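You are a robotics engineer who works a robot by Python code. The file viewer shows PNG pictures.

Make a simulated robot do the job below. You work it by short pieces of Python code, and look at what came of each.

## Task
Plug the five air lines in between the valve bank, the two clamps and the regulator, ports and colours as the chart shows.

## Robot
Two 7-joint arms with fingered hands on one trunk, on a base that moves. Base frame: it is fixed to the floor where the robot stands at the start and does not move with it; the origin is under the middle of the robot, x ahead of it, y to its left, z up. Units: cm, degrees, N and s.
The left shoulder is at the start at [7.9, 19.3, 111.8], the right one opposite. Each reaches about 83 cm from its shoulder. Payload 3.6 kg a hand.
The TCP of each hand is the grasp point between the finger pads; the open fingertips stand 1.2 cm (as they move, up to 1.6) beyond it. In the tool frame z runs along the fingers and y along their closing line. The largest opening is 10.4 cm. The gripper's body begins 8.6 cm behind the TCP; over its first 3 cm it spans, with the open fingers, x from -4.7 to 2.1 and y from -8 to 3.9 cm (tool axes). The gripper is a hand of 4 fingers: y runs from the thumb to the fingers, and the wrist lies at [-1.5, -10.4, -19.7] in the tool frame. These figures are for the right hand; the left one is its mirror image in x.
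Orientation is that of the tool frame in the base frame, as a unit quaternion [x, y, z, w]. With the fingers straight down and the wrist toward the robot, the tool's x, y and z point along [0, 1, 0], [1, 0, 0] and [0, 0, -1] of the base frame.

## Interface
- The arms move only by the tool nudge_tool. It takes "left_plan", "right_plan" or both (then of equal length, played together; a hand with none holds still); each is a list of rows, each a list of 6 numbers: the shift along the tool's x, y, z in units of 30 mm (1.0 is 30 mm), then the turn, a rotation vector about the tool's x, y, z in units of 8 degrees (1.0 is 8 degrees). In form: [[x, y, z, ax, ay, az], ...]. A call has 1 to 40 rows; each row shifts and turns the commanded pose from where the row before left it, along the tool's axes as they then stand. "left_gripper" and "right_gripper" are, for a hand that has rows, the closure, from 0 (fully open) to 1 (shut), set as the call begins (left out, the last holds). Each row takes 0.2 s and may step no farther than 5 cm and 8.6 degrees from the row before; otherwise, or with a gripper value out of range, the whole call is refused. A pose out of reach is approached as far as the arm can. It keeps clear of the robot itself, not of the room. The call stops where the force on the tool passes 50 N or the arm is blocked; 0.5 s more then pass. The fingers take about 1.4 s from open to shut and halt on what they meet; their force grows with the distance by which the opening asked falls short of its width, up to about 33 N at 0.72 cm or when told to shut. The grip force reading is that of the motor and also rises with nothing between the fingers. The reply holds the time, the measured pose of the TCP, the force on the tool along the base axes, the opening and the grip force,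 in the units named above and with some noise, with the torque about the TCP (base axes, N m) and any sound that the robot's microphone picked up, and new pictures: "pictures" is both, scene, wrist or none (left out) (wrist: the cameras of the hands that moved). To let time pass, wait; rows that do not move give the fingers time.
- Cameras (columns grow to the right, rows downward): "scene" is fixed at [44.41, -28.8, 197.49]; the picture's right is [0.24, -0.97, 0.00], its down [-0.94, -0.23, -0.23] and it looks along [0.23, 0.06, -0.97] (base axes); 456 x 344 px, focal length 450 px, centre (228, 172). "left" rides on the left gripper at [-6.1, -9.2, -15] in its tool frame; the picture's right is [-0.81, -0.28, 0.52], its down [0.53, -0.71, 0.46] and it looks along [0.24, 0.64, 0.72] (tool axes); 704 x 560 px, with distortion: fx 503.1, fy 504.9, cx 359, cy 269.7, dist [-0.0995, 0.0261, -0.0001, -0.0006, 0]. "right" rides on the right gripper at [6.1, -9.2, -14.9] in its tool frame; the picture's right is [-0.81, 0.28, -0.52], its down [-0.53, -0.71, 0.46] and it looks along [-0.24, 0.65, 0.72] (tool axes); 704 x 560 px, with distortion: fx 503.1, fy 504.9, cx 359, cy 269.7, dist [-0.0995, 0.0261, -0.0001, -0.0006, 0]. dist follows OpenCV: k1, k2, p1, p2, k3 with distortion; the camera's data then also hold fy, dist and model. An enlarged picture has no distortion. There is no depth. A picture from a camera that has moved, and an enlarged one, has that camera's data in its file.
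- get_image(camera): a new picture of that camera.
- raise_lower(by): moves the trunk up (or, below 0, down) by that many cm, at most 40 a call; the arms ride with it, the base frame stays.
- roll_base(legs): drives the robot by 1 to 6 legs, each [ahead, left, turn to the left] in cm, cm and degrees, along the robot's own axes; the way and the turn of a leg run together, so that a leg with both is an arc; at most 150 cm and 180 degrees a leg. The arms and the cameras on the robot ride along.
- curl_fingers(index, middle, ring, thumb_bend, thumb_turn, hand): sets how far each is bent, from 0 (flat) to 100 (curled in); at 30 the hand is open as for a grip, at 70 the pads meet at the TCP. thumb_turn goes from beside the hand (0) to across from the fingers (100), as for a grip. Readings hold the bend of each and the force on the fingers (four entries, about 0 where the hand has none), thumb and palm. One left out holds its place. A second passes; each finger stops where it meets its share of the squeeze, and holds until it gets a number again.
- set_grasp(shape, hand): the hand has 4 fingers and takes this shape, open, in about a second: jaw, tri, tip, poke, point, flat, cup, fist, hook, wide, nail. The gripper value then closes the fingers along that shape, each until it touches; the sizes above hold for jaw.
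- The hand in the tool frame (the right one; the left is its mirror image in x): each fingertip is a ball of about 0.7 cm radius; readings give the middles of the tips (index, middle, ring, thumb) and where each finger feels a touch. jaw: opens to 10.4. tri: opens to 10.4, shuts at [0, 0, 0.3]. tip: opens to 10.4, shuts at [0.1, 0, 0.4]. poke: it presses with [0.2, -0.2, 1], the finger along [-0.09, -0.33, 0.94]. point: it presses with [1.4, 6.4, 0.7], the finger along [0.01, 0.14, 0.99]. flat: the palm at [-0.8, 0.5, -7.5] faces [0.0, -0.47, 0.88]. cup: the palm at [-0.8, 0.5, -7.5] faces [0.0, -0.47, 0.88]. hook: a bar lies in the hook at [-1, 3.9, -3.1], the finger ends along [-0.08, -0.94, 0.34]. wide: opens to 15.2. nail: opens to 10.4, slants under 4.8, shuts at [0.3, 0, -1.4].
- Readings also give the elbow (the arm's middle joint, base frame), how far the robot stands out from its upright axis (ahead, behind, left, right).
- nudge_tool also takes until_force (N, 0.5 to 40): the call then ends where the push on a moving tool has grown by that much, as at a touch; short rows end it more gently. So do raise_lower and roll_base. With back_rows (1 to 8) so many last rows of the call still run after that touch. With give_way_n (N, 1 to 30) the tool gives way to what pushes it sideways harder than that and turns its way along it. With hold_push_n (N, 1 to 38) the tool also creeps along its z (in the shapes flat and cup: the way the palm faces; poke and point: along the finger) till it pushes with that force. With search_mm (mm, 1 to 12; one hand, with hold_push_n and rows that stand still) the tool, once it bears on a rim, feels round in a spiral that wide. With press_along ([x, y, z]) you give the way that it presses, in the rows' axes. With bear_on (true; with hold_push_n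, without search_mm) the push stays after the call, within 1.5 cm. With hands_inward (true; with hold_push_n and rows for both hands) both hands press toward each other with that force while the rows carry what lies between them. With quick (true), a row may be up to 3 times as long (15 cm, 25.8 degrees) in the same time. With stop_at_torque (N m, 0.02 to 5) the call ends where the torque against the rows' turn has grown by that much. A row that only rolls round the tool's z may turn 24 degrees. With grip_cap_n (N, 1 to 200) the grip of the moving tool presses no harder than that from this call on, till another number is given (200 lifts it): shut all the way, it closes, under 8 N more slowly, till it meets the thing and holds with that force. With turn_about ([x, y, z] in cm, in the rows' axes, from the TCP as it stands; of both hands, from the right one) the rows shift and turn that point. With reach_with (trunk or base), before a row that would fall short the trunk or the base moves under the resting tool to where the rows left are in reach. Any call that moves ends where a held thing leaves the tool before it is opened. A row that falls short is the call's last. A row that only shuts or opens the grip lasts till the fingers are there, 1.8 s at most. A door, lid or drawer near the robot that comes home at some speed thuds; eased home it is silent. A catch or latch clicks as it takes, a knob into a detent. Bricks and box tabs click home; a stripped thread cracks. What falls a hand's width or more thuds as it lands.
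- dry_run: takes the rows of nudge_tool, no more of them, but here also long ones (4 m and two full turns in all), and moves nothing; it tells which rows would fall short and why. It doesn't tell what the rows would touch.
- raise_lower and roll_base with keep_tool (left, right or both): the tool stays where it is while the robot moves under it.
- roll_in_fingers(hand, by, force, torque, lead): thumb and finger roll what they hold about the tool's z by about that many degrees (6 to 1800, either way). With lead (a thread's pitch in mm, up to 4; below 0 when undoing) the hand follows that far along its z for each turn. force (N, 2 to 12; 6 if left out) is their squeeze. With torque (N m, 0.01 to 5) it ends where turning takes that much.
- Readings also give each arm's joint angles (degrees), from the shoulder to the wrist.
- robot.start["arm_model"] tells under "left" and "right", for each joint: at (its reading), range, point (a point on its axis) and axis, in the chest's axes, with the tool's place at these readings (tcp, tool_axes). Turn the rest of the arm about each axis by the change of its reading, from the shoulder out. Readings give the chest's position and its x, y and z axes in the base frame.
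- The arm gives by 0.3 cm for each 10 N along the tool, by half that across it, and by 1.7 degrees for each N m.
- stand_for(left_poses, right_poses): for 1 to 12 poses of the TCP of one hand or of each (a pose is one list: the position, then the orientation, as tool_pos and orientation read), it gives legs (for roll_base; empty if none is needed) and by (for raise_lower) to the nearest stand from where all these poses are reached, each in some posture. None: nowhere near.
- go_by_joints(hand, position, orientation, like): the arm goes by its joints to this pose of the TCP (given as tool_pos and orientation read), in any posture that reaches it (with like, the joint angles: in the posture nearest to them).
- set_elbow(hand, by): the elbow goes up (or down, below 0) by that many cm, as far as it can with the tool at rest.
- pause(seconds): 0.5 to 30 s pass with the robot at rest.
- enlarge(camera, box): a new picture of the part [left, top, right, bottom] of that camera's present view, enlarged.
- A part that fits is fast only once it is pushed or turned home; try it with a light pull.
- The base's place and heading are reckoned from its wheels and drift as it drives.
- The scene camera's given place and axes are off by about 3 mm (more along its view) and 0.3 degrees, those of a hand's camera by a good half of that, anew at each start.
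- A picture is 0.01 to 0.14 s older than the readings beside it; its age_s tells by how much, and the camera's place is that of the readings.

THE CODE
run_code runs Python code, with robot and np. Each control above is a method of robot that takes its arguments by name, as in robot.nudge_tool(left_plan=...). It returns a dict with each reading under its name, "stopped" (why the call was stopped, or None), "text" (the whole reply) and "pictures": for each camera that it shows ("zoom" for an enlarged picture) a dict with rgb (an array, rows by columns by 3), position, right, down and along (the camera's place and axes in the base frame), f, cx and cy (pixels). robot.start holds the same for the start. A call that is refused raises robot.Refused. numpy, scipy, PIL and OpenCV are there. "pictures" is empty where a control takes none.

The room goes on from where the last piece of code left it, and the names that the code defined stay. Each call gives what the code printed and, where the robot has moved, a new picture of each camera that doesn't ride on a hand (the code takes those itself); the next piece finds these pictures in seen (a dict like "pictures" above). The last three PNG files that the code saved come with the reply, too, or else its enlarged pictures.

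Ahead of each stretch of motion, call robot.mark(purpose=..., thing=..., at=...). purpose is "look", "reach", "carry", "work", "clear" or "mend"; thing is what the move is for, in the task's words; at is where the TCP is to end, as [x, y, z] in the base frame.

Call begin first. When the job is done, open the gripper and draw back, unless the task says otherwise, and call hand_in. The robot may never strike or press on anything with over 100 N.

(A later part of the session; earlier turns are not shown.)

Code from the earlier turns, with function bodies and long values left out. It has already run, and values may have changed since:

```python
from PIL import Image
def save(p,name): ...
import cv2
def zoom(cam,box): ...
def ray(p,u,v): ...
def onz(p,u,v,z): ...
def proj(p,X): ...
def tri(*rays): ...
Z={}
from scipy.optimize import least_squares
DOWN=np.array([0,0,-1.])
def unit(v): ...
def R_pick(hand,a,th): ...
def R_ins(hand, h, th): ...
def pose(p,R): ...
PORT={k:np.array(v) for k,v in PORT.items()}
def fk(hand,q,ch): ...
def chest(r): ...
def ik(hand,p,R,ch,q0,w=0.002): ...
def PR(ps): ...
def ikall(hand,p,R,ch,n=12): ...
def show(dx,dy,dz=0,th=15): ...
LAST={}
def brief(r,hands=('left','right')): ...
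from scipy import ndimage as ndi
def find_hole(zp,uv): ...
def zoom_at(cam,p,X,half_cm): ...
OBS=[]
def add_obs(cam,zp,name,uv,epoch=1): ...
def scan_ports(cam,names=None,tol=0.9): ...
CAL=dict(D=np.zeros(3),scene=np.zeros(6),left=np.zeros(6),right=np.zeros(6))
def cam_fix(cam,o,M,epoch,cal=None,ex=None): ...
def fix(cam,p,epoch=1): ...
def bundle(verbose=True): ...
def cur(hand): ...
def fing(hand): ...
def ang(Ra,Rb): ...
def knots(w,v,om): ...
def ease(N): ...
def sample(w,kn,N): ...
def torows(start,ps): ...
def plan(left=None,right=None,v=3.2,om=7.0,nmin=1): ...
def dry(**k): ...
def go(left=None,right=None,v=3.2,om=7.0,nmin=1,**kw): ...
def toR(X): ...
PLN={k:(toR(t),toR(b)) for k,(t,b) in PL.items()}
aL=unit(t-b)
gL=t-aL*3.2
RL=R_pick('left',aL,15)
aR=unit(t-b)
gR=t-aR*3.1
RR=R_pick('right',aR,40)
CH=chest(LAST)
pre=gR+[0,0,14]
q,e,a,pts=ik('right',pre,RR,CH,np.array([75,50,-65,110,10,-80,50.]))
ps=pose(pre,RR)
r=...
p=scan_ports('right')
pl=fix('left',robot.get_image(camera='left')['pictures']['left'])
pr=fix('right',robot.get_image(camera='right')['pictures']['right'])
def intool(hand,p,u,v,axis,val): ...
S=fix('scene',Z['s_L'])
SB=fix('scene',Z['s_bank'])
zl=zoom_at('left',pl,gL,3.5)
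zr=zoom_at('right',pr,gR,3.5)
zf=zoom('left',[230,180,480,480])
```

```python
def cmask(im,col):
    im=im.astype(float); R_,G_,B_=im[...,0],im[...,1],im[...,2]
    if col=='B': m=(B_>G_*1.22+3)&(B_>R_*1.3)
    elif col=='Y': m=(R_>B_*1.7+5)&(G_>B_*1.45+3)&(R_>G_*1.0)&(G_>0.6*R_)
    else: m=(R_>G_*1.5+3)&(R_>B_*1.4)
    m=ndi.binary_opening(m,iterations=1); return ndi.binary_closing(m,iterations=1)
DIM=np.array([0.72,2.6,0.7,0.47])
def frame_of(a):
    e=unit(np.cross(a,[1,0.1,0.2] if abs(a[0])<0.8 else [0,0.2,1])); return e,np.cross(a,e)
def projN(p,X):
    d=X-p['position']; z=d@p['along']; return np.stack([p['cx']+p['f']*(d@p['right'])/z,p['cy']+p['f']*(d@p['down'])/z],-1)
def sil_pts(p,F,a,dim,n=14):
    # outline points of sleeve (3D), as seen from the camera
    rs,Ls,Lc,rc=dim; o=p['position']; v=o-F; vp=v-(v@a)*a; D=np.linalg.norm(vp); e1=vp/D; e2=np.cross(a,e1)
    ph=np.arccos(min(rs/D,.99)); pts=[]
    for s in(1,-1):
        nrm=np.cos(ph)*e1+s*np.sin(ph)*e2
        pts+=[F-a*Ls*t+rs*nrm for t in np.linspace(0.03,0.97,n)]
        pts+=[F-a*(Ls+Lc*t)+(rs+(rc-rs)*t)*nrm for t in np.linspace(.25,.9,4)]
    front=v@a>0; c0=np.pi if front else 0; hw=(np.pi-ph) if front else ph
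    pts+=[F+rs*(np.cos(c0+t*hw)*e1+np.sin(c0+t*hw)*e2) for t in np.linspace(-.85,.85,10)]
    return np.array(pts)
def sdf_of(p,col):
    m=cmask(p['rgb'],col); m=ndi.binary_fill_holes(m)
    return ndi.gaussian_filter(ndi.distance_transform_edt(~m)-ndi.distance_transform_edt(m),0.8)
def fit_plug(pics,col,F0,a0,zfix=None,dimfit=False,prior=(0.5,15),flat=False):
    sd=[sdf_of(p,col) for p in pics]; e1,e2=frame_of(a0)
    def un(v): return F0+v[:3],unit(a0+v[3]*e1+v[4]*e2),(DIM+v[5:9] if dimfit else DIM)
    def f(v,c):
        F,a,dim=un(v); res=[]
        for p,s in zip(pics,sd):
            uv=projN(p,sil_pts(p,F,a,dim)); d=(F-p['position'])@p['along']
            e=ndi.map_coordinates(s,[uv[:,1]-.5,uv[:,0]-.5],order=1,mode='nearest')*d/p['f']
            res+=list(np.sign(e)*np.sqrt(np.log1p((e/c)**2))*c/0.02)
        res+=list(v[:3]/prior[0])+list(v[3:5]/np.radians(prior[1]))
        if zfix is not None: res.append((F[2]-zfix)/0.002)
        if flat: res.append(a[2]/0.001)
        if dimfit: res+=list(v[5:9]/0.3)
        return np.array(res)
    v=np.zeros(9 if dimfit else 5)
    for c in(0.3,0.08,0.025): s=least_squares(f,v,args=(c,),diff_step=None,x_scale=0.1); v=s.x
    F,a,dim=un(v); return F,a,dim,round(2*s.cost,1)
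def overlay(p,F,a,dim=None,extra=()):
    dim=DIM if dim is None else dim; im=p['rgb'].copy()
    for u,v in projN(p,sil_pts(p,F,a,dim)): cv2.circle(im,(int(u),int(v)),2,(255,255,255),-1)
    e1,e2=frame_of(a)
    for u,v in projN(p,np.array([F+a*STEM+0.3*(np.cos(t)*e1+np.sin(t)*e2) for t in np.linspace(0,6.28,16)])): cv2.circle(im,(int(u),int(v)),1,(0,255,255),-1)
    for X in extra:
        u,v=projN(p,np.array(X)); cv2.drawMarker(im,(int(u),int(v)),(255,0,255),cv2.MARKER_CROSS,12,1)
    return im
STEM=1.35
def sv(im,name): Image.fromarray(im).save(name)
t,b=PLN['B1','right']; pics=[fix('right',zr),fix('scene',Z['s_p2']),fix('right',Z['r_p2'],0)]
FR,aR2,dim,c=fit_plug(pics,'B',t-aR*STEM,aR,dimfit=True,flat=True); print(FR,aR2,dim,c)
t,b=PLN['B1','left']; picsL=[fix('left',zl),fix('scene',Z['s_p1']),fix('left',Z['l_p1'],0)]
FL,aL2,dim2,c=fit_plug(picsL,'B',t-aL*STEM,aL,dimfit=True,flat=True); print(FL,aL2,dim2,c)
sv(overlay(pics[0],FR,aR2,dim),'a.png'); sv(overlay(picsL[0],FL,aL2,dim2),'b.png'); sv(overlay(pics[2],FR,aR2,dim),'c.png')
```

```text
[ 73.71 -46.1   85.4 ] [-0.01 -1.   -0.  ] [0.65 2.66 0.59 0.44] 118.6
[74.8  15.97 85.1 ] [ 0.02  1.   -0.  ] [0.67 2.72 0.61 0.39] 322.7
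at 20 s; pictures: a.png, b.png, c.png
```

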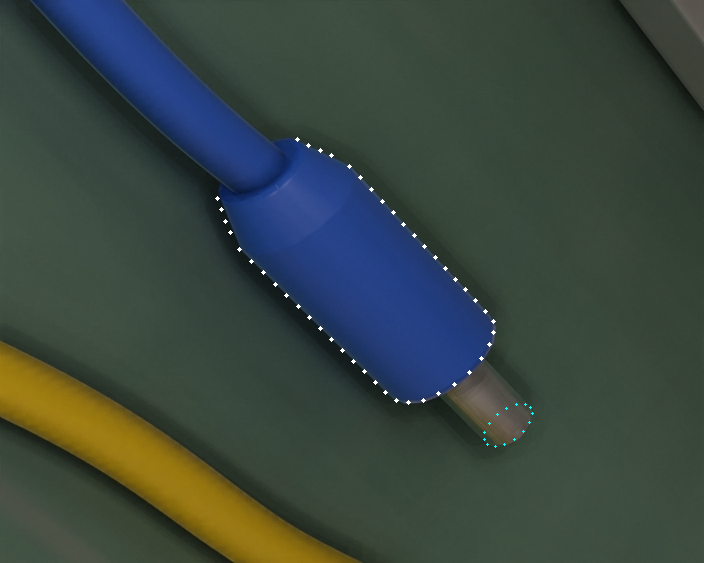

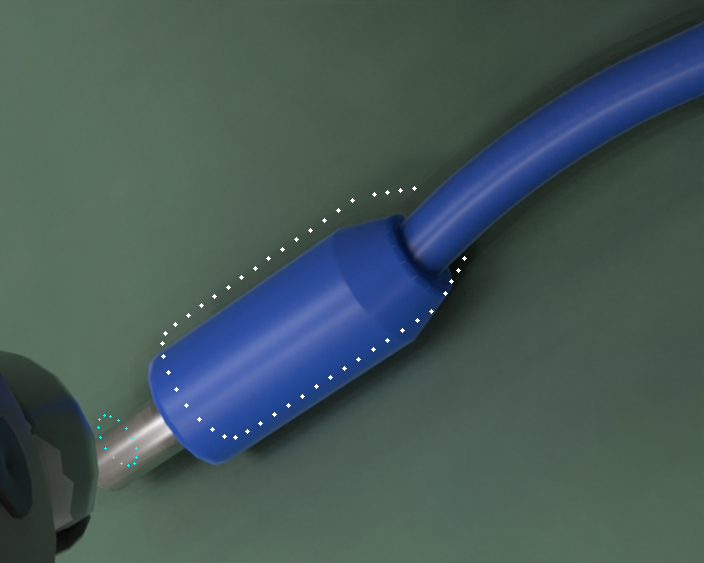

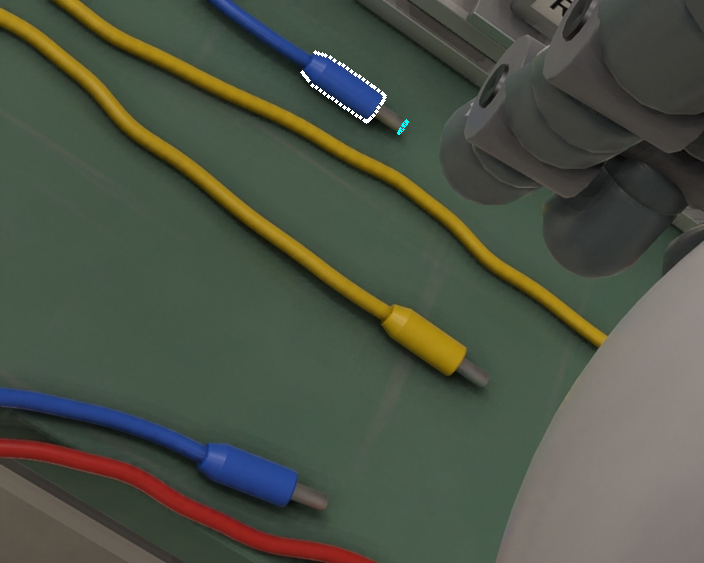

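```python
DIM=np.array([0.65,2.64,0.6,0.44]); STEM=1.38
PTS={}
def plug_obs(cam,zp,key,epoch=1,show=None):
    t,b=PLN[key]; a=unit(t-b); p=fix(cam,zp,epoch)
    F,a,_,c=fit_plug([p],key[0][0],t-a*STEM,a,zfix=t[2],flat=True)
    nm=key[0]+key[1][0]; uv=projN(p,F)
    if c<25: add_obs(cam,zp,nm,uv,epoch); PTS.setdefault(nm,F.copy())
    print(cam,key,F,round(np.degrees(np.arctan2(a[1],a[0])),1),c)
    if show: sv(overlay(p,F,a),show)
    return F,a
def bundle(verbose=True):
    names=list(PORT)+list(PTS); allp={**PORT,**PTS}; views=sorted({(o['cam'],o['epoch'],o['t'] if o['epoch'] else 0) for o in OBS if o['cam']!='scene'})
    def unpack(v):
        return dict(D=v[:3],scene=v[3:9],left=v[9:15],right=v[15:21]),dict(zip(names,v[21:21+3*len(names)].reshape(-1,3))),dict(zip(views,v[21+3*len(names):].reshape(-1,6)))
    def f(v):
        cal,P,ex=unpack(v); res=[]; cache={}
        for o in OBS:
            vk=(o['cam'],o['epoch'],o['t'] if o['epoch'] else 0)
            if vk not in cache: cache[vk]=cam_fix(o['cam'],o['o'],o['M'],o['epoch'],cal,ex.get(vk))
            oo,M=cache[vk]; d=M.T@(P[o['name']]-oo); res+=list((d[:2]/d[2]-o['xy'])*d[2]/(0.02 if o['name'] in PORT else 0.04))
        res+=list(cal['D']/[1,1,1])+list(cal['scene']/[.3,.3,.5,.3,.3,.3])+list(cal['left']/[.17,.17,.25,.17,.17,.17])+list(cal['right']/[.17,.17,.25,.17,.17,.17])
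        for k in views: res+=list(ex[k]/[.03,.03,.03,.06,.06,.06])
        zs=np.array([P[k][2] for k in '1234P']); res+=list((zs-zs.mean())/.01)
        zs=np.array([P[k][2] for k in('LO','LS','RO','RS')]); res+=list((zs-zs.mean())/.02)
        zs=np.array([P[k][2] for k in PTS]); res+=list((zs-zs.mean())/.02)
        return np.array(res)
    v0=np.r_[CAL['D'],CAL['scene'],CAL['left'],CAL['right'],np.concatenate([allp[k] for k in names]),np.zeros(6*len(views))]
    s=least_squares(f,v0); cal,P,ex=unpack(s.x); CAL.update(cal)
    for k,v in P.items(): (PORT if k in PORT else PTS)[k]=v.copy()
    sd=np.sqrt(np.diag(np.linalg.inv(s.jac.T@s.jac))); _,Ps,_=unpack(sd)
    print('rms',np.sqrt(np.mean(s.fun[:2*len(OBS)]**2)).round(2),'max',np.abs(s.fun[:2*len(OBS)]).max().round(1),'cost',round(2*s.cost,1),'n',len(OBS),cal)
    if verbose:
        for k in names: print(' ',k,P[k],Ps[k])
for n in('B1','Y1','B2','Y2','R'):
    plug_obs('scene',Z['s_p1'],(n,'left'),0); plug_obs('scene',Z['s_p2'],(n,'right'),0)
for n in('B1','Y1','B2'):
    plug_obs('left',Z['l_p1'],(n,'left'),0); plug_obs('right',Z['r_p2'],(n,'right'),0)
plug_obs('left',Z['l_p2'],('Y2','left'),0)
plug_obs('left',zl,('B1','left'),show='a.png'); plug_obs('right',zr,('B1','right'))
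bundle()
```

```text
scene ('B1', 'left') [74.72 15.87 85.4 ] 89.0 41.8
scene ('B1', 'right') [ 73.7  -46.11  85.4 ] -90.6 67.9
scene ('Y1', 'left') [68.17  8.94 85.4 ] 87.0 55.7
scene ('Y1', 'right') [ 65.19 -53.02  85.4 ] -92.8 100.5
scene ('B2', 'left') [59.88 12.32 85.4 ] 78.3 28.8
scene ('B2', 'right') [ 56.67 -48.74  85.4 ] -79.7 79.4
scene ('Y2', 'left') [69.97 -5.81 85.4 ] 90.0 63.0
scene ('Y2', 'right') [ 70.08 -67.76  85.4 ] -89.9 112.7
scene ('R', 'left') [63.28 -9.81 85.4 ] 58.7 36.3
scene ('R', 'right') [ 57.39 -68.62  85.4 ] -79.3 52.0
left ('B1', 'left') [74.65 15.86 85.4 ] 88.9 35.7
right ('B1', 'right') [ 73.71 -46.08  85.4 ] -90.7 15.2
left ('Y1', 'left') [68.09  8.93 85.4 ] 86.8 46.5
right ('Y1', 'right') [ 65.15 -52.91  85.4 ] -92.9 43.9
left ('B2', 'left') [59.83 12.3  85.4 ] 77.6 14.4
right ('B2', 'right') [ 56.7  -48.69  85.4 ] -79.4 16.2
left ('Y2', 'left') [69.87 -5.79 85.4 ] 90.2 21.0
left ('B1', 'left') [74.51 16.09 85.4 ] 89.1 4.9
right ('B1', 'right') [ 73.72 -46.13  85.4 ] -90.6 13.4
rms 0.2 max 0.6 cost 10.8 n 48 {'D': array([ 0.28, -0.33, -0.04]), 'scene': array([ 0.01,  0.06, -0.2 ,  0.07, -0.13,  0.03]), 'left': array([ 0.04,  0.  ,  0.22, -0.1 , -0.02, -0.07]), 'right': array([-0.15, -0.03, -0.07,  0.09, -0.08, -0.03])}
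  1 [ 83.88 -19.24  92.56] [0.17 0.13 0.11]
  2 [ 83.8  -23.43  92.56] [0.16 0.13 0.11]
  3 [ 83.73 -27.63  92.56] [0.16 0.12 0.11]
  4 [ 83.66 -31.82  92.56] [0.16 0.12 0.11]
  P [ 83.59 -36.01  92.56] [0.16 0.11 0.11]
  LO [85.45  2.26 93.74] [0.18 0.17 0.1 ]
  LS [85.35 -3.55 93.74] [0.18 0.16 0.1 ]
  RO [ 84.53 -51.71  93.74] [0.16 0.1  0.1 ]
  RS [ 84.42 -57.5   93.74] [0.16 0.1  0.1 ]
  REG [ 99.7  -58.24  96.12] [0.18 0.11 0.12]
  B1r [ 73.68 -46.11  85.41] [0.17 0.11 0.14]
  B2l [59.85 12.3  85.41] [0.2  0.2  0.14]
  B2r [ 56.67 -48.72  85.41] [0.18 0.12 0.14]
  Y2l [69.91 -5.78 85.41] [0.18 0.16 0.14]
  B1l [74.5  16.09 85.41] [0.17 0.19 0.14]
at 20 s; pictures: a.png
```

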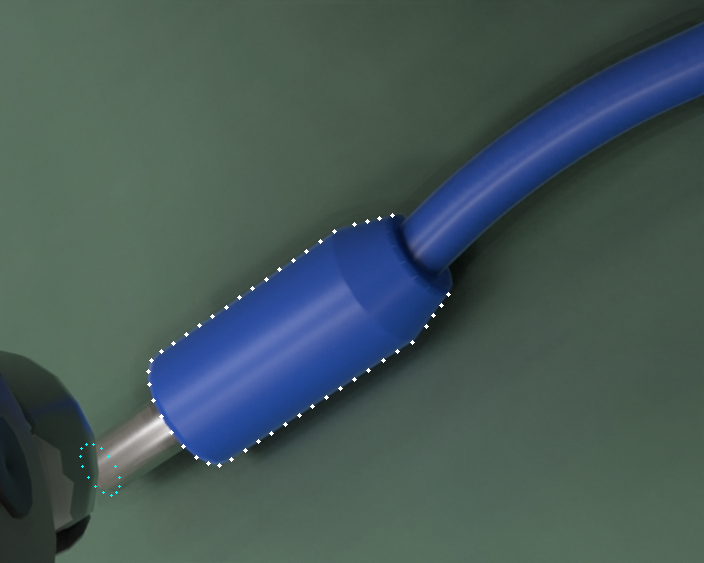

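```python
OBS[:]=[o for o in OBS if o['name'] in PORT]
def plug_obs(cam,zp,key,epoch=1,show=None,cmax=120):
    t,b=PLN[key]; a=unit(t-b); p=fix(cam,zp,epoch)
    F,a,_,c=fit_plug([p],key[0][0],t-a*STEM,a,zfix=t[2],flat=True)
    nm=key[0]+key[1][0]; uv=projN(p,F)
    if c<cmax: add_obs(cam,zp,nm,uv,epoch); PTS.setdefault(nm,F.copy())
    if show: sv(overlay(p,F,a),show); print(cam,key,F,round(np.degrees(np.arctan2(a[1],a[0])),1),c)
    return F,a
AX={}
for n in('B1','Y1','B2','Y2','R'):
    AX[n+'l']=plug_obs('scene',Z['s_p1'],(n,'left'),0)[1]; AX[n+'r']=plug_obs('scene',Z['s_p2'],(n,'right'),0)[1]
for n in('B1','Y1','B2'):
    plug_obs('left',Z['l_p1'],(n,'left'),0); plug_obs('right',Z['r_p2'],(n,'right'),0)
plug_obs('left',Z['l_p2'],('Y2','left'),0)
AX['B1l']=plug_obs('left',zl,('B1','left'))[1]; AX['B1r']=plug_obs('right',zr,('B1','right'))[1]
bundle()
```

```text
rms 0.22 max 0.8 cost 18.4 n 61 {'D': array([ 0.17, -0.29, -0.01]), 'scene': array([ 0.05,  0.04, -0.5 ,  0.07, -0.18, -0.  ]), 'left': array([-0.04, -0.06,  0.1 , -0.19, -0.1 , -0.04]), 'right': array([-0.15, -0.05, -0.23,  0.11, -0.06, -0.09])}
  1 [ 83.83 -19.09  92.56] [0.15 0.11 0.11]
  2 [ 83.76 -23.29  92.56] [0.15 0.11 0.11]
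  3 [ 83.69 -27.5   92.56] [0.15 0.11 0.11]
  4 [ 83.63 -31.7   92.56] [0.15 0.11 0.11]
  P [ 83.56 -35.91  92.56] [0.15 0.1  0.11]
  LO [85.38  2.46 93.79] [0.16 0.14 0.1 ]
  LS [85.28 -3.36 93.79] [0.16 0.13 0.1 ]
  RO [ 84.5  -51.64  93.78] [0.16 0.1  0.1 ]
  RS [ 84.4  -57.44  93.79] [0.16 0.1  0.1 ]
  REG [ 99.7  -58.17  96.18] [0.17 0.1  0.11]
  B1r [ 73.64 -46.05  85.4 ] [0.16 0.1  0.12]
  B2l [59.71 12.54 85.39] [0.16 0.17 0.12]
  B2r [ 56.57 -48.69  85.39] [0.16 0.11 0.12]
  Y2l [69.84 -5.62 85.39] [0.15 0.14 0.12]
  B1l [74.58 16.15 85.39] [0.16 0.16 0.12]
  Y1l [68.02  9.17 85.39] [0.16 0.16 0.12]
  Y1r [ 65.1  -52.94  85.39] [0.16 0.1  0.12]
  Y2r [ 70.03 -67.74  85.39] [0.18 0.11 0.12]
  Rl [63.15 -9.64 85.39] [0.15 0.14 0.12]
  Rr [ 57.31 -68.62  85.39] [0.18 0.11 0.12]
at 20 s; pictures: none, as the robot has not moved
```

```python
ZT=84.75
def grasp_pose(hand,F,a,th,s,shape):
    R=R_pick(hand,a,th); t=np.radians(th); G=F-unit([a[0],a[1],0])*s
    c=np.array([0,0,0.32]); p=G-R@c
    depth=0.32*np.cos(t)+(0.87*np.sin(t) if shape=='tri' else 0)
    p[2]=ZT+0.7+depth
    return p,R
gL,RL=grasp_pose('left',PTS['B1l'],AX['B1l'],15,1.6,'tri'); gR,RR=grasp_pose('right',PTS['B1r'],AX['B1r'],40,1.65,'tip'); print(gL,gR)
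robot.mark(purpose='reach',thing='both plugs of the far blue air line',at=[float(x) for x in gR])
r=go(left=[(gL+[0,0,0.6],RL)],right=[(gR+[-0.3,0,6],RR),(gR+[0,0,0.6],RR)],v=1.5,left_gripper=0.765,right_gripper=0.755,pictures='wrist'); fing('left'); fing('right')
def plug_in_tool(hand,col,F0,a0,name=None,**kw):
    p=robot.get_image(camera=hand)['pictures'][hand]; zp=fix(hand,zoom_at(hand,p,F0-a0*1.5,3.5))
    F,a,_,c=fit_plug([zp],col,F0,a0,**kw); P,R=cur(hand)
    tips=[P+R@np.array(t) for t in LAST[hand+'_fingertips']]
    if name: sv(overlay(zp,F,a,extra=tips),name)
    print(hand,'F',F,'a',a,'cost',c,'| tool F',R.T@(F-P),'a',R.T@a); return F,a
plug_in_tool('left','B',PTS['B1l'],AX['B1l'],'a.png',zfix=85.4,flat=True); plug_in_tool('right','B',PTS['B1r'],AX['B1r'],'b.png',zfix=85.4,flat=True)
save(r['pictures']['right'],'right.png')
```

```text
[74.55 14.47 85.98] [ 73.66 -44.19  85.7 ]
stopped: None t 22.7 {}
  left [74.45, 14.5, 86.5] [0.706, 0.696, 0.091, -0.093] F [0.4, 0.1, -1.0] T [-0.03, 0.06, 0.01] open 2.36 grip 0.1 q [82.8, 71.0, -77.7, 97.2, 41.3, -49.9, 39.1] elb [38.19, 20.8, 114.79]
  right [73.75, -44.19, 86.16] [0.666, 0.662, -0.243, 0.243] F [0.3, 0.3, 0.0] T [0.01, 0.01, 0.0] open 2.46 grip 0.1 q [107.1, 24.7, -115.5, 99.4, 34.0, -94.5, 74.5] elb [55.62, -56.97, 115.96]
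   left err [-0.1   0.03 -0.08] 0.31 rows 12
   right err [ 0.09  0.   -0.14] 0.38 rows 12
  left bend [61.0, 61.0, 95.0, 62.0, 100.0] tips [[-0.9, 1.91, 0.43], [0.91, 1.84, 0.24], [2.51, -0.68, -5.49], [0.02, -1.93, 0.36]] ff [0.0, 0.0, 0.0, 0.1, 0.1, 0.1] {}
  right bend [60.0, 93.0, 95.0, 60.0, 100.0] tips [[0.01, 1.88, 0.37], [-0.91, -0.38, -4.71], [-2.49, -0.69, -5.65], [0.03, -1.99, 0.33]] ff [0.0, 0.0, 0.0, 0.0, 0.0, 0.0] {}
left F [74.84 16.09 85.4 ] a [0.03 1.   0.  ] cost 36.1 | tool F [1.26 0.37 1.47] a [0.97 0.01 0.26]
right F [ 73.59 -45.15  85.4 ] a [ 0.06 -1.   -0.  ] cost 151.6 | tool F [-0.25 -0.16  1.2 ] a [-0.76  0.06  0.64]
at 23 s; pictures: scene, a.png, b.png, right.png
```

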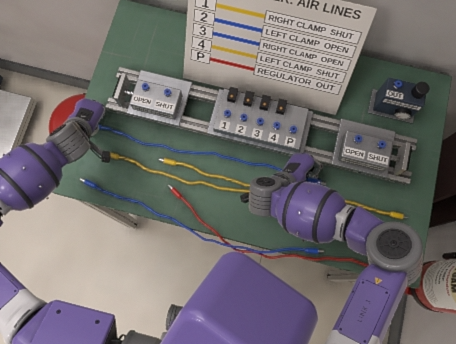

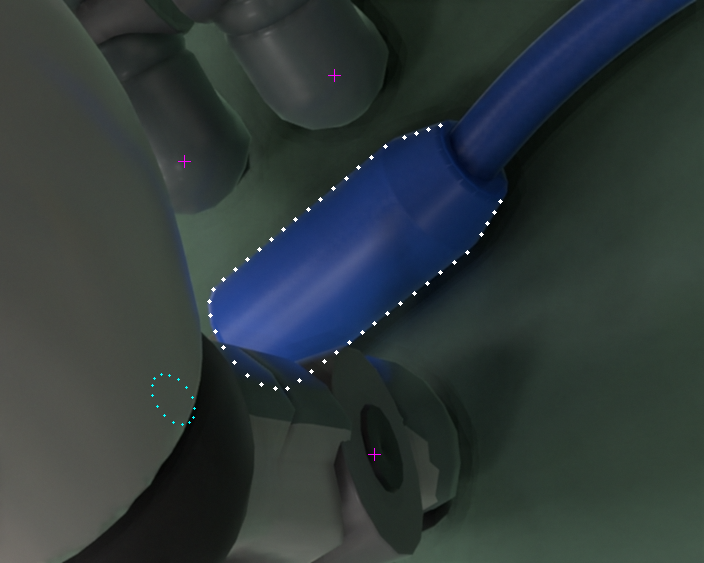

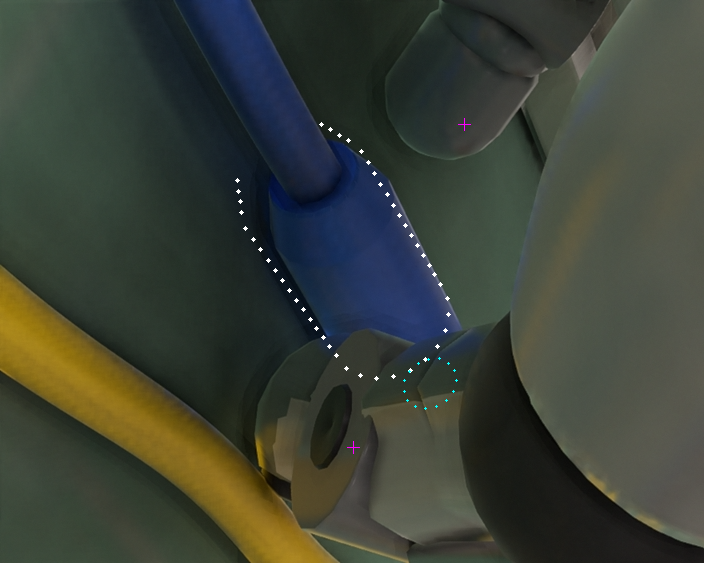

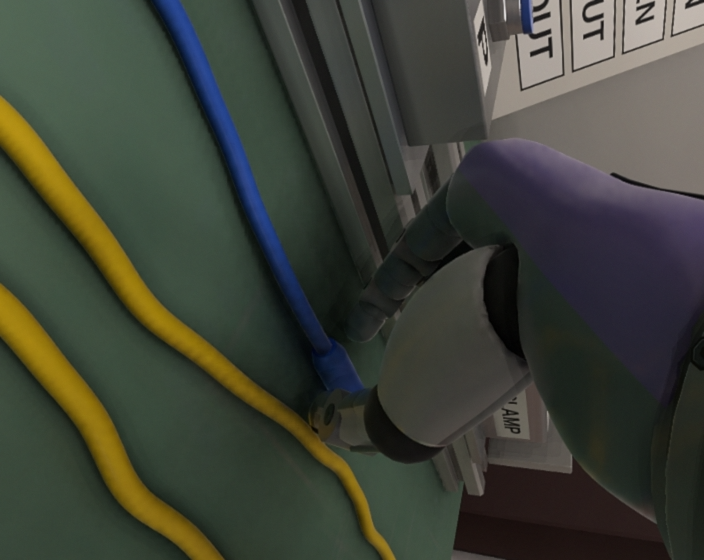

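```python
def score(im,col):
    im=ndi.gaussian_filter(im.astype(float),(1,1,0)); R_,G_,B_=im[...,0],im[...,1],im[...,2]
    return {'B':B_-G_,'Y':np.minimum(R_,G_*1.25)-B_,'R':R_-G_}[col]
def edge_fit(pics,col,F0,a0,zfix=None,flat=False,prior=(0.5,15),cons=None,reach=(0.3,0.15,0.07,0.05)):
    # edge search along the outline's normals, on a colour score
    sc=[score(p['rgb'],col) for p in pics]; e1,e2=frame_of(a0); v=np.zeros(5)
    un=lambda v:(F0+v[:3],unit(a0+v[3]*e1+v[4]*e2))
    for rc in reach:
        F,a=un(v); meas=[]
        for p,s in zip(pics,sc):
            X=sil_pts2(p,F,a); uv=projN(p,X); d=(F-p['position'])@p['along']; k=p['f']/d
            hull=cv2.convexHull(uv.astype(np.float32))[:,0]; cen=uv.mean(0)
            N=[]
            for q in uv:
                best=None
                for i in range(len(hull)):
                    A,B=hull[i],hull[(i+1)%len(hull)]; t=np.clip((q-A)@(B-A)/max((B-A)@(B-A),1e-9),0,1); dd=np.linalg.norm(A+t*(B-A)-q)-1e-3*np.linalg.norm(B-A)
                    if best is None or dd<best[0]: best=(dd,unit([(B-A)[1],-(B-A)[0]]))
                n=best[1]; N.append(n if n@(q-cen)>0 else -n)
            N=np.array(N); ts=np.arange(-rc*k,rc*k+.1,0.5)
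            prof=np.array([ndi.map_coordinates(s,[q[1]-.5+ts*n[1],q[0]-.5+ts*n[0]],order=1,mode='nearest') for q,n in zip(uv,N)])
            g=-np.gradient(prof,axis=1); j=g.argmax(1); gm=g.max(1)
            ok=(gm>0.25*np.percentile(gm,75))&(j>0)&(j<len(ts)-1)
            meas.append((uv+N*ts[j][:,None],N,ok,k))
        def f(v):
            F,a=un(v); res=[]
            for p,(E,N,ok,k) in zip(pics,meas):
                e=((projN(p,sil_pts2(p,F,a))-E)*N).sum(1)[ok]/k; c=max(0.012,rc/6,0.5/k)
                res+=list(np.sign(e)*np.sqrt(np.log1p((e/c)**2))*c/max(0.015,1/k))
            res+=list(v[:3]/prior[0])+list(v[3:5]/np.radians(prior[1]))
            if zfix is not None: res.append((F[2]-zfix)/0.002)
            if flat: res.append(a[2]/0.001)
            if cons: res+=list(cons(F,a))
            return np.array(res)
        s_=least_squares(f,v,x_scale=0.1); v=s_.x
    F,a=un(v); return F,a,meas,round(2*s_.cost,1)
def sil_pts2(p,F,a):
    X=sil_pts(p,F,a,DIM); rs,Ls,Lc,rc=DIM; v=p['position']-F; e1=unit(v-(v@a)*a); e2=np.cross(a,e1)
    sg=1 if v@a>0 else -1
    ex=[F-a*(Ls+Lc)+rc*(sg*np.cos(t)*e1+np.sin(t)*e2) for t in np.radians([-85,-70,-55,55,70,85])]
    return np.vstack([X,ex])
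def overlay2(p,F,a,m,extra=()):
    im=overlay(p,F,a,extra=extra)
    for (u,v),ok in zip(m[0],m[2]):
        if ok: cv2.circle(im,(int(u),int(v)),1,(255,0,0),-1)
    return im
def plug_in_tool(hand,col,F0,a0,name=None,**kw):
    p=robot.get_image(camera=hand)['pictures'][hand]; zp=fix(hand,zoom_at(hand,p,F0-a0*1.5,3.5))
    F,a,m,c=edge_fit([zp],col,F0,a0,**kw); P,R=cur(hand)
    tips=[P+R@np.array(t) for t in LAST[hand+'_fingertips']]
    if name: sv(overlay2(zp,F,a,m[0],extra=tips),name)
    print(hand,'F',F,'a',a,'cost',c,'n',m[0][2].sum(),'| tool F',R.T@(F-P),'a',R.T@a,'cam',R.T@(zp['position']-P)); return F,a
for h,k in(('left','B1l'),('right','B1r')):
    plug_in_tool(h,'B',PTS[k],AX[k],flat=True); plug_in_tool(h,'B',PTS[k],AX[k],h+'.png',zfix=85.4,flat=True)
```

```text
left F [74.78 16.04 85.48] a [0.02 1.   0.  ] cost 8.1 n 44 | tool F [1.23 0.31 1.39] a [0.97 0.   0.26] cam [ -6.08  -8.96 -15.01]
left F [74.83 16.09 85.4 ] a [0.02 1.   0.  ] cost 10.2 n 43 | tool F [1.25 0.36 1.47] a [0.97 0.   0.26] cam [ -6.08  -8.96 -15.01]
right F [ 73.96 -46.36  85.09] a [-0.01 -1.    0.  ] cost 9.7 n 34 | tool F [-0.97  0.21  2.22] a [-0.76 -0.    0.65] cam [  6.36  -9.26 -15.12]
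right F [ 73.56 -45.94  85.4 ] a [-0.03 -1.    0.  ] cost 20.7 n 34 | tool F [-0.85 -0.18  1.71] a [-0.76 -0.02  0.65] cam [  6.36  -9.26 -15.12]
at 23 s; pictures: left.png, right.png
```

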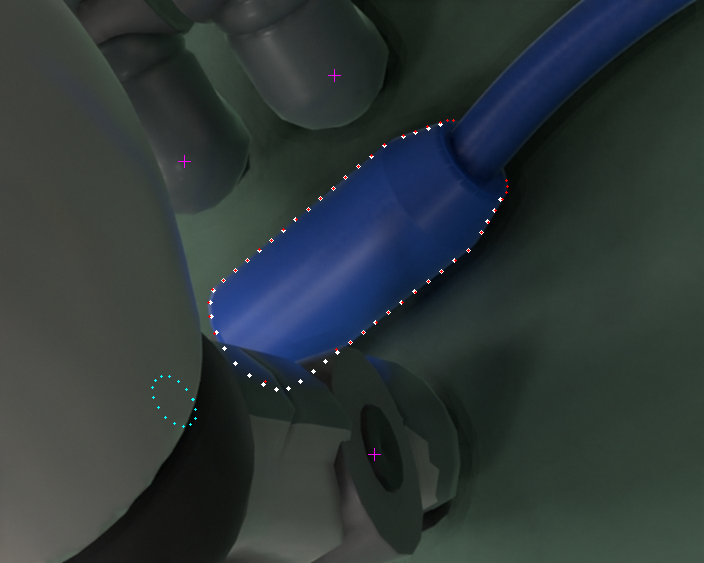

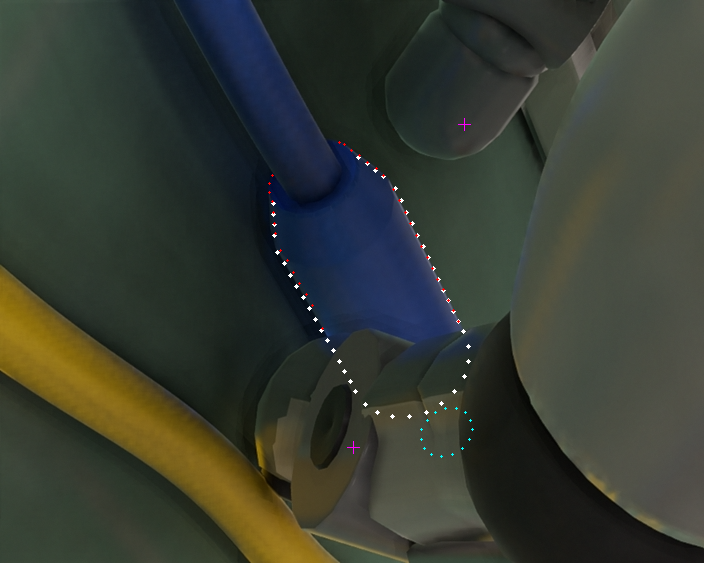

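```python
def still(n): return [[0.]*6 for _ in range(n)]
def tooldir(hand,v): return [float(x) for x in cur(hand)[1].T@unit(v)]
P,R=cur('left')
tgt=np.array([74.72,P[1],gL[2]+0.15])
rows=torows((P,R),[(P+(tgt-P)*k/2,R) for k in(1,2)])+still(3)
r=robot.nudge_tool(left_plan=rows,hold_push_n=3,press_along=tooldir('left',DOWN)); brief(r,('left',)); fing('left'); print(r['text'])
```

```text
stopped: None t 24.2 {}
  left [74.69, 14.44, 86.41] [0.705, 0.697, 0.095, -0.089] F [-2.6, -0.1, 5.2] T [-0.03, -0.05, -0.02] open 2.24 grip 0.0 q [82.5, 70.8, -77.5, 96.7, 41.0, -49.2, 39.3] elb [38.28, 21.08, 114.66]
  left bend [62.0, 61.0, 95.0, 62.0, 100.0] tips [[-0.84, 1.67, 0.4], [0.91, 1.84, 0.24], [2.51, -0.68, -5.49], [0.02, -1.93, 0.36]] ff [5.2, 0.0, 0.0, 0.1, 0.0, 0.0] {'left_touch': [[-1.27, 1.8, 1.24], None, None, None]}
clock: 24.2
left_tool_pos: [74.69, 14.44, 86.41]
left_orientation: [0.705, 0.697, 0.095, -0.089]
left_contact_force: [-2.6, -0.1, 5.2]
left_mean force: [-0.86, -0.19, 5.5]
left_torque: [-0.03, -0.05, -0.02]
left_opening: 2.24
left_finger_force: 0.0
left_shape: tri
left_bend: [62.0, 61.0, 95.0, 62.0, 100.0]
left_finger forces: [5.2, 0.0, 0.0, 0.1, 0.0, 0.0]
left_fingertips: [[-0.84, 1.67, 0.4], [0.91, 1.84, 0.24], [2.51, -0.68, -5.49], [0.02, -1.93, 0.36]]
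left_touch: [[-1.27, 1.8, 1.24], -, -, -]
left_joint angles: [82.5, 70.8, -77.5, 96.7, 41.0, -49.2, 39.3]
left_elbow: [38.28, 21.08, 114.66]
right_tool_pos: [73.7, -44.21, 86.17]
right_orientation: [0.666, 0.662, -0.243, 0.242]
right_contact_force: [1.1, -0.1, -0.8]
right_mean force: [0.23, -0.04, -0.02]
right_torque: [0.01, -0.04, 0.0]
right_opening: 2.46
right_finger_force: 0.0
right_shape: tip
right_bend: [60.0, 93.0, 95.0, 60.0, 100.0]
right_finger forces: [0.0, 0.1, 0.1, 0.1, 0.0, 0.0]
right_fingertips: [[0.01, 1.88, 0.37], [-0.91, -0.38, -4.71], [-2.49, -0.69, -5.65], [0.03, -1.99, 0.33]]
right_joint angles: [107.1, 24.7, -115.5, 99.4, 34.0, -94.5, 74.5]
right_elbow: [55.62, -56.97, 115.96]
left joints allow a turn about the tool's z of: [110.0, -150.0]
trunk travel left (down, up): [-44.1, 9.6]
robot x, y, heading: [20.84, -26.61, -0.3]
stands out: [59.6, 26.0, 54.3, 37.0]
chest position: [24.85, -26.96, 121.71]
chest axes: [[0.9103, -0.0038, -0.4139], [0.0043, 1.0, 0.0003], [0.4139, -0.002, 0.9103]]
at 24 s; pictures: scene
```

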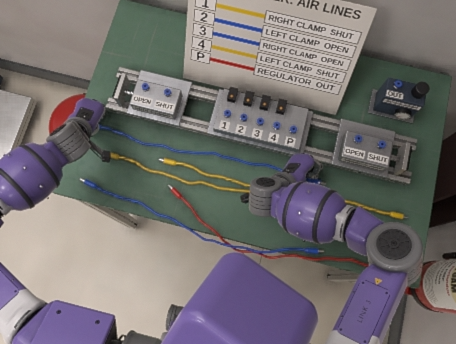

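```python
r=robot.nudge_tool(right_plan=still(5),hold_push_n=3,press_along=tooldir('right',DOWN)); brief(r,('right',)); fing('right')
P,R=cur('right')
print('tips',[P+R@np.array(t) for t in r['right_fingertips']],'touch',[P+R@np.array(t) for t in r.get('right_touch',[]) if t])
```

```text
stopped: None t 25.7 {}
  right [73.75, -43.86, 86.04] [0.666, 0.662, -0.244, 0.241] F [0.5, 0.4, 3.5] T [-0.02, 0.08, -0.01] open 2.41 grip 0.0 q [106.8, 24.5, -115.4, 99.0, 33.9, -94.4, 74.5] elb [55.65, -56.63, 115.78]
  right bend [60.0, 93.0, 95.0, 62.0, 100.0] tips [[0.01, 1.88, 0.37], [-0.91, -0.38, -4.71], [-2.49, -0.69, -5.65], [-0.08, -2.09, 0.3]] ff [0.1, 0.1, 0.1, 0.0, 0.0, 0.0] {}
tips [array([ 75.63, -44.1 ,  85.75]), array([ 73.39, -41.52,  90.23]), array([ 73.08, -42.12,  91.97]), array([ 71.66, -44.1 ,  85.87])] touch []
at 26 s; pictures: scene
```

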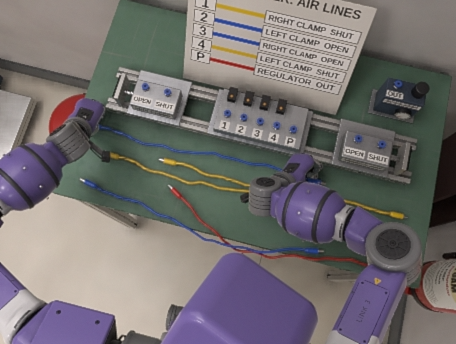

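```python
r=robot.nudge_tool(right_plan=still(1),right_gripper=1.0,grip_cap_n=15); brief(r,('right',)); fing('right')
P,R=cur('right')
print('tips',[P+R@np.array(t) for t in r['right_fingertips']],'touch',[P+R@np.array(t) for t in r.get('right_touch',[]) if t])
F,a=plug_in_tool('right','B',PTS['B1r'],AX['B1r'],'right.png',zfix=85.45)
```

```text
stopped: None t 26.6 {}
  right [73.79, -44.07, 86.23] [0.666, 0.662, -0.242, 0.243] F [0.9, 0.9, 5.0] T [-0.02, -0.06, 0.05] open 0.49 grip 7.8 q [106.8, 24.5, -115.5, 99.1, 33.7, -94.4, 74.6] elb [55.65, -56.63, 115.78]
  right bend [62.0, 93.0, 95.0, 69.0, 100.0] tips [[0.03, 1.41, 0.49], [-0.91, -0.38, -4.71], [-2.49, -0.69, -5.65], [0.11, -1.11, 0.3]] ff [5.3, 0.1, 0.0, 0.0, 1.4, 0.0] {'right_touch': [[0.23, 1.4, 1.13], None, None, [0.06, -0.36, 0.43]]}
tips [array([ 75.2 , -44.37,  85.84]), array([ 73.41, -41.73,  90.42]), array([ 73.09, -42.33,  92.15]), array([ 72.68, -44.17,  85.93])] touch [array([ 75.19, -44.63,  85.22]), array([ 73.43, -44.3 ,  85.86])]
right F [ 73.08 -45.28  85.45] a [-0.01 -0.98 -0.18] cost 24.7 n 31 | tool F [-0.43 -0.71  1.38] a [-0.64 -0.    0.77] cam [  6.49  -9.27 -14.96]
at 27 s; pictures: scene, right.png
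```

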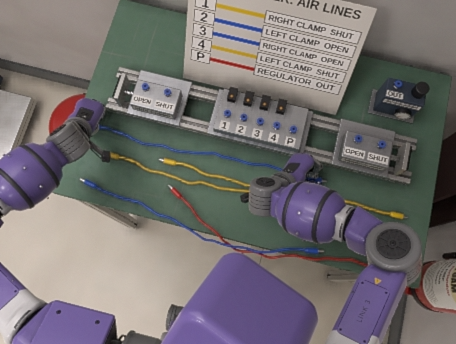

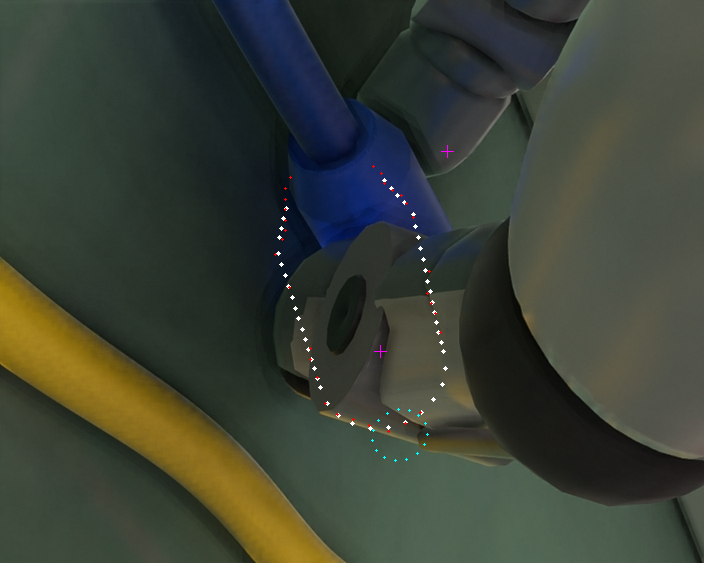

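```python
r=robot.pause(seconds=0.6); brief(r,('right',)); fing('right'); print(r['right_mean force'])
P,R=cur('right')
print('tips',[P+R@np.array(t) for t in r['right_fingertips']],'touch',[P+R@np.array(t) for t in r.get('right_touch',[]) if t])
F,a=plug_in_tool('right','B',PTS['B1r']+[0.3,0,0.05],AX['B1r'],'right.png',zfix=85.45,flat=True)
```

```text
stopped: None t 27.2 {}
  right [73.78, -44.12, 86.21] [0.666, 0.662, -0.242, 0.243] F [-0.1, -0.7, 3.6] T [-0.02, -0.01, -0.05] open 0.9 grip 14.9 q [106.8, 24.5, -115.5, 99.1, 33.7, -94.4, 74.6] elb [55.65, -56.63, 115.78]
  right bend [66.0, 96.0, 98.0, 68.0, 100.0] tips [[0.13, 1.17, 0.34], [-0.95, -0.32, -5.16], [-2.44, -0.62, -6.03], [-0.02, -0.95, 0.2]] ff [16.0, 0.1, 0.0, 0.1, 13.4, 0.1] {'right_touch': [[0.2, 0.87, 0.54], None, None, [0.14, -0.51, 0.29]]}
[1.23, -0.12, 3.43]
tips [array([ 74.95, -44.25,  85.87]), array([ 73.46, -41.52,  90.77]), array([ 73.15, -42.1 ,  92.39]), array([ 72.83, -44.26,  86.07])] touch [array([ 74.65, -44.32,  85.67]), array([ 73.27, -44.2 ,  85.9 ])]
right F [ 73.97 -45.84  85.45] a [-0.01 -1.    0.  ] cost 14.0 n 25 | tool F [-0.82  0.2   1.69] a [-0.76 -0.01  0.64] cam [  6.51  -9.27 -14.95]
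at 27 s; pictures: scene, right.png
```

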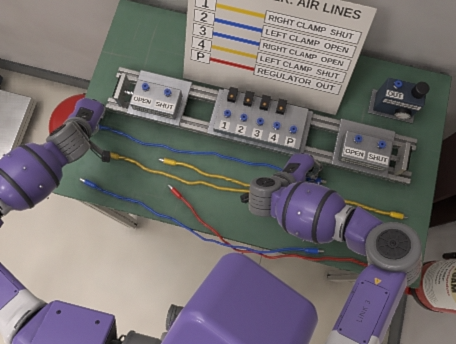

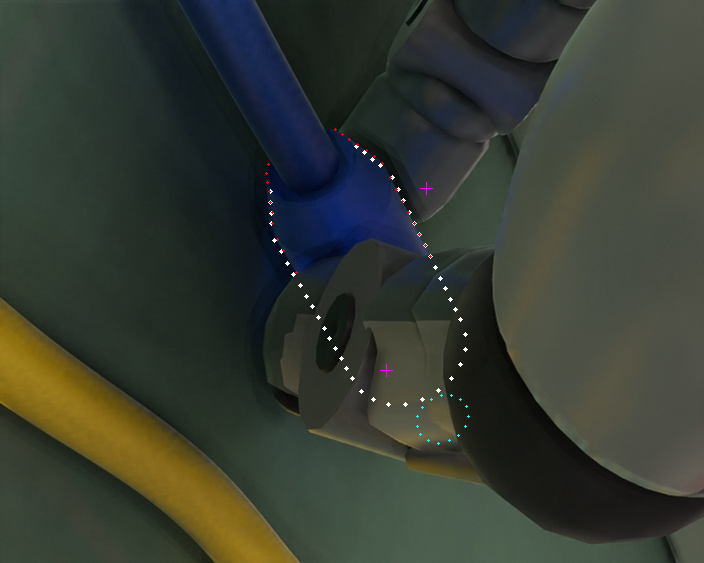

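```python
P,R=cur('right'); Ft=R.T@(F-P); at=R.T@a
robot.mark(purpose='carry',thing='right plug of the far blue air line',at=[float(x) for x in PORT['RO']+[0,0,2]])
r=robot.nudge_tool(right_plan=torows((P,R),[(P+[0,0,0.8*k],R) for k in(1,2)])); brief(r,('right',)); fing('right')
P,R=cur('right')
F,a=plug_in_tool('right','B',P+R@Ft,R@at,'right.png',cons=lambda F,a:[((R.T@(F-a*1.6-P))[1]-0.15)/0.03])
```

```text
stopped: None t 28.2 {}
  right [73.74, -44.23, 87.77] [0.666, 0.662, -0.243, 0.242] F [-0.8, 0.5, 0.0] T [0.02, 0.05, 0.04] open 0.89 grip 6.4 q [108.2, 25.4, -114.4, 100.9, 34.8, -95.6, 73.5] elb [55.59, -56.96, 116.67]
  right bend [65.0, 100.0, 100.0, 67.0, 100.0] tips [[0.13, 1.17, 0.34], [-0.76, -0.18, -5.79], [-2.55, -0.49, -6.63], [-0.04, -1.01, 0.27]] ff [6.4, 0.0, 0.0, 0.1, 6.5, 0.0] {'right_touch': [[0.15, 0.78, 0.38], None, None, [0.09, -0.48, 0.29]]}
right F [ 73.55 -46.16  87.33] a [-0.22 -0.95  0.21] cost 13.1 n 24 | tool F [-1.19 -0.18  1.58] a [-0.86 -0.21  0.46] cam [  6.55  -9.36 -15.03]
at 28 s; pictures: scene, right.png
```

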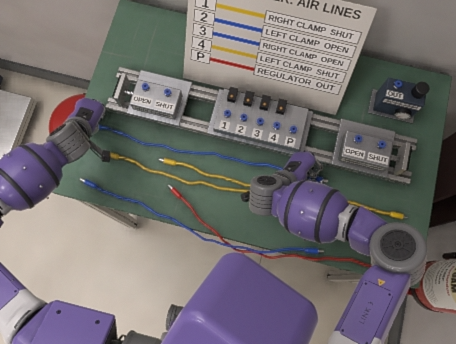

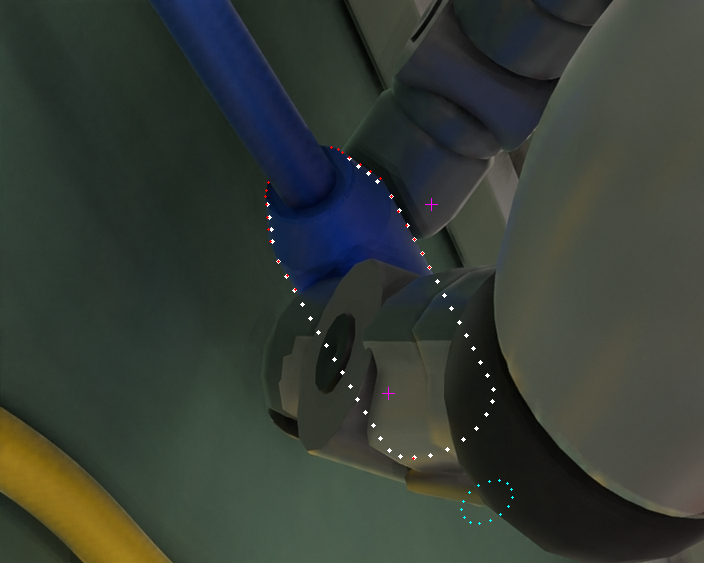

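```python
def handzoom(hand,name=None):
    box={'left':[265,275,475,443],'right':[245,275,455,443]}[hand]
    zp=fix(hand,zoom(hand,box))
    if name: save(zp,name)
    return zp
z0=handzoom('right','a.png')
r=robot.nudge_tool(right_plan=still(4),right_gripper=1.0,grip_cap_n=200); brief(r,('right',)); fing('right')
z1=handzoom('right','b.png')
```

```text
stopped: None t 29.2 {}
  right [73.75, -44.2, 87.75] [0.666, 0.662, -0.243, 0.242] F [-0.4, -0.1, 1.0] T [0.01, 0.03, 0.02] open 0.89 grip 14.7 q [108.2, 25.4, -114.4, 100.8, 34.8, -95.6, 73.5] elb [55.59, -56.96, 116.67]
  right bend [66.0, 100.0, 100.0, 68.0, 100.0] tips [[0.4, 1.16, 0.37], [-0.77, -0.19, -5.91], [-2.55, -0.49, -6.63], [-0.12, -0.75, 0.14]] ff [12.2, 0.1, 0.0, 0.0, 12.2, 0.0] {'right_touch': [[0.43, 0.8, 0.45], None, None, [0.13, -0.41, 0.24]]}
at 29 s; pictures: scene, a.png, b.png
```

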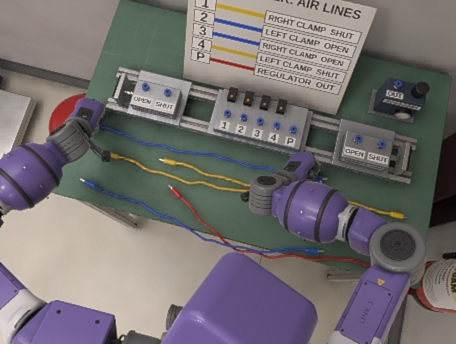

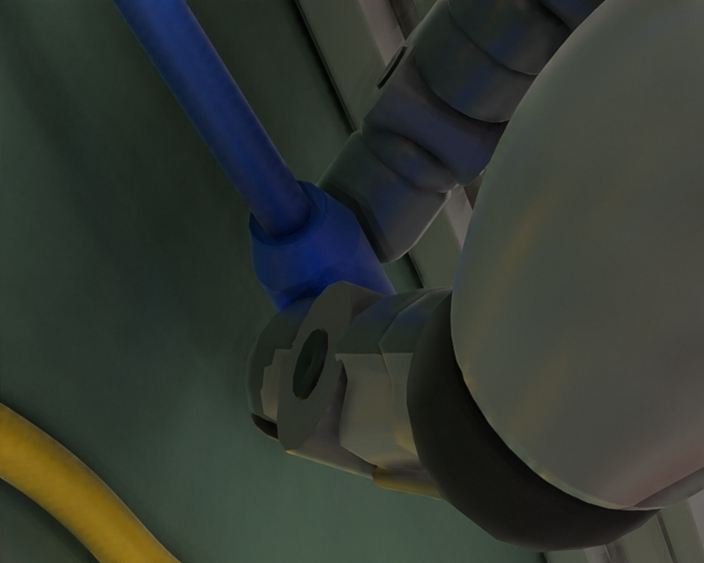

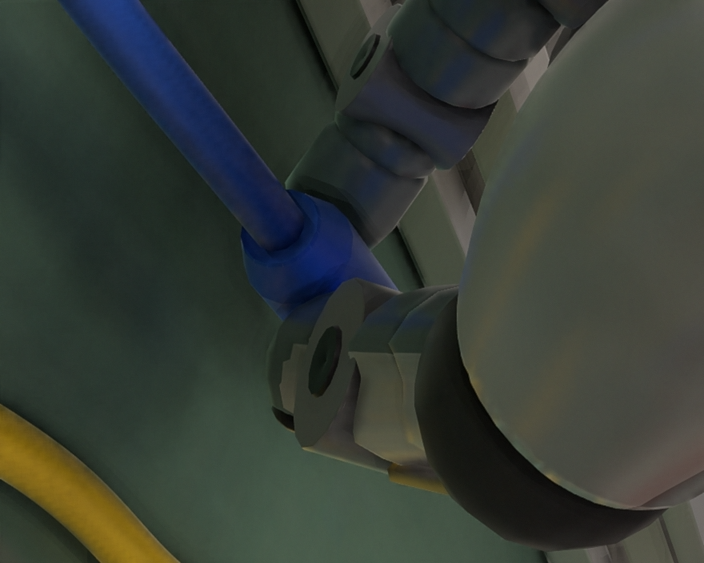

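```python
robot.mark(purpose='reach',thing='left plug of the far blue air line',at=[float(x) for x in cur('left')[0]])
z0=handzoom('left','a.png')
r=robot.nudge_tool(left_plan=still(7),left_gripper=1.0); brief(r); fing('left'); fing('right')
P,R=cur('left')
print('tips',[P+R@np.array(t) for t in r['left_fingertips']],'touch',[P+R@np.array(t) for t in r.get('left_touch',[]) if t])
z1=handzoom('left','b.png')
F,a=plug_in_tool('left','B',np.array([74.8,16.08,85.48]),AX['B1l'],'left.png',zfix=85.48)
```

```text
stopped: stopped in row 1 (right hand): the held thing left the tool; the commanded pose is now the measured one t 30.4 {}
  left [74.79, 14.42, 86.52] [0.706, 0.697, 0.095, -0.088] F [-0.5, -0.9, 1.4] T [0.03, -0.02, 0.02] open 0.66 grip 3.0 q [82.6, 70.7, -77.4, 96.7, 40.9, -49.3, 39.4] elb [38.21, 20.96, 114.47]
  right [73.77, -44.19, 87.74] [0.666, 0.662, -0.243, 0.242] F [0.0, 0.1, 0.0] T [0.04, 0.04, 0.02] open 0.01 grip 3.5 q [108.2, 25.4, -114.4, 100.8, 34.8, -95.6, 73.5] elb [55.59, -56.96, 116.67]
  left bend [67.0, 68.0, 95.0, 67.0, 100.0] tips [[-0.84, 0.99, 0.36], [0.91, 0.82, 0.42], [2.51, -0.68, -5.49], [0.05, -1.29, 0.28]] ff [1.3, 0.7, 0.1, 0.0, 2.3, 0.0] {'left_touch': [[-0.94, 0.47, 0.54], [0.83, 0.41, 0.81], None, [-0.07, -0.67, 0.53]]}
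  right bend [67.0, 93.0, 95.0, 70.0, 100.0] tips [[0.08, 0.78, 0.53], [-0.96, -0.43, -4.67], [-2.5, -0.83, -5.61], [0.03, -0.57, 0.25]] ff [0.0, 0.1, 0.1, 0.0, 0.0, 0.0] {'right_touch': [[0.43, 0.8, 0.45], None, None, [0.13, -0.41, 0.24]]}
tips [array([75.77, 13.69, 85.96]), array([75.63, 15.4 , 86.35]), array([74.08, 15.45, 92.46]), array([73.5 , 14.56, 86.25])] touch [array([75.26, 13.64, 85.76]), array([75.22, 15.42, 85.95]), array([74.13, 14.5 , 85.98])]
left F [74.89 16.09 85.48] a [-0.01  0.99  0.13] cost 8.1 n 30 | tool F [1.35 0.07 1.43] a [ 0.99 -0.03  0.13] cam [ -6.04  -9.02 -14.97]
at 31 s; pictures: scene, a.png, b.png, left.png
```

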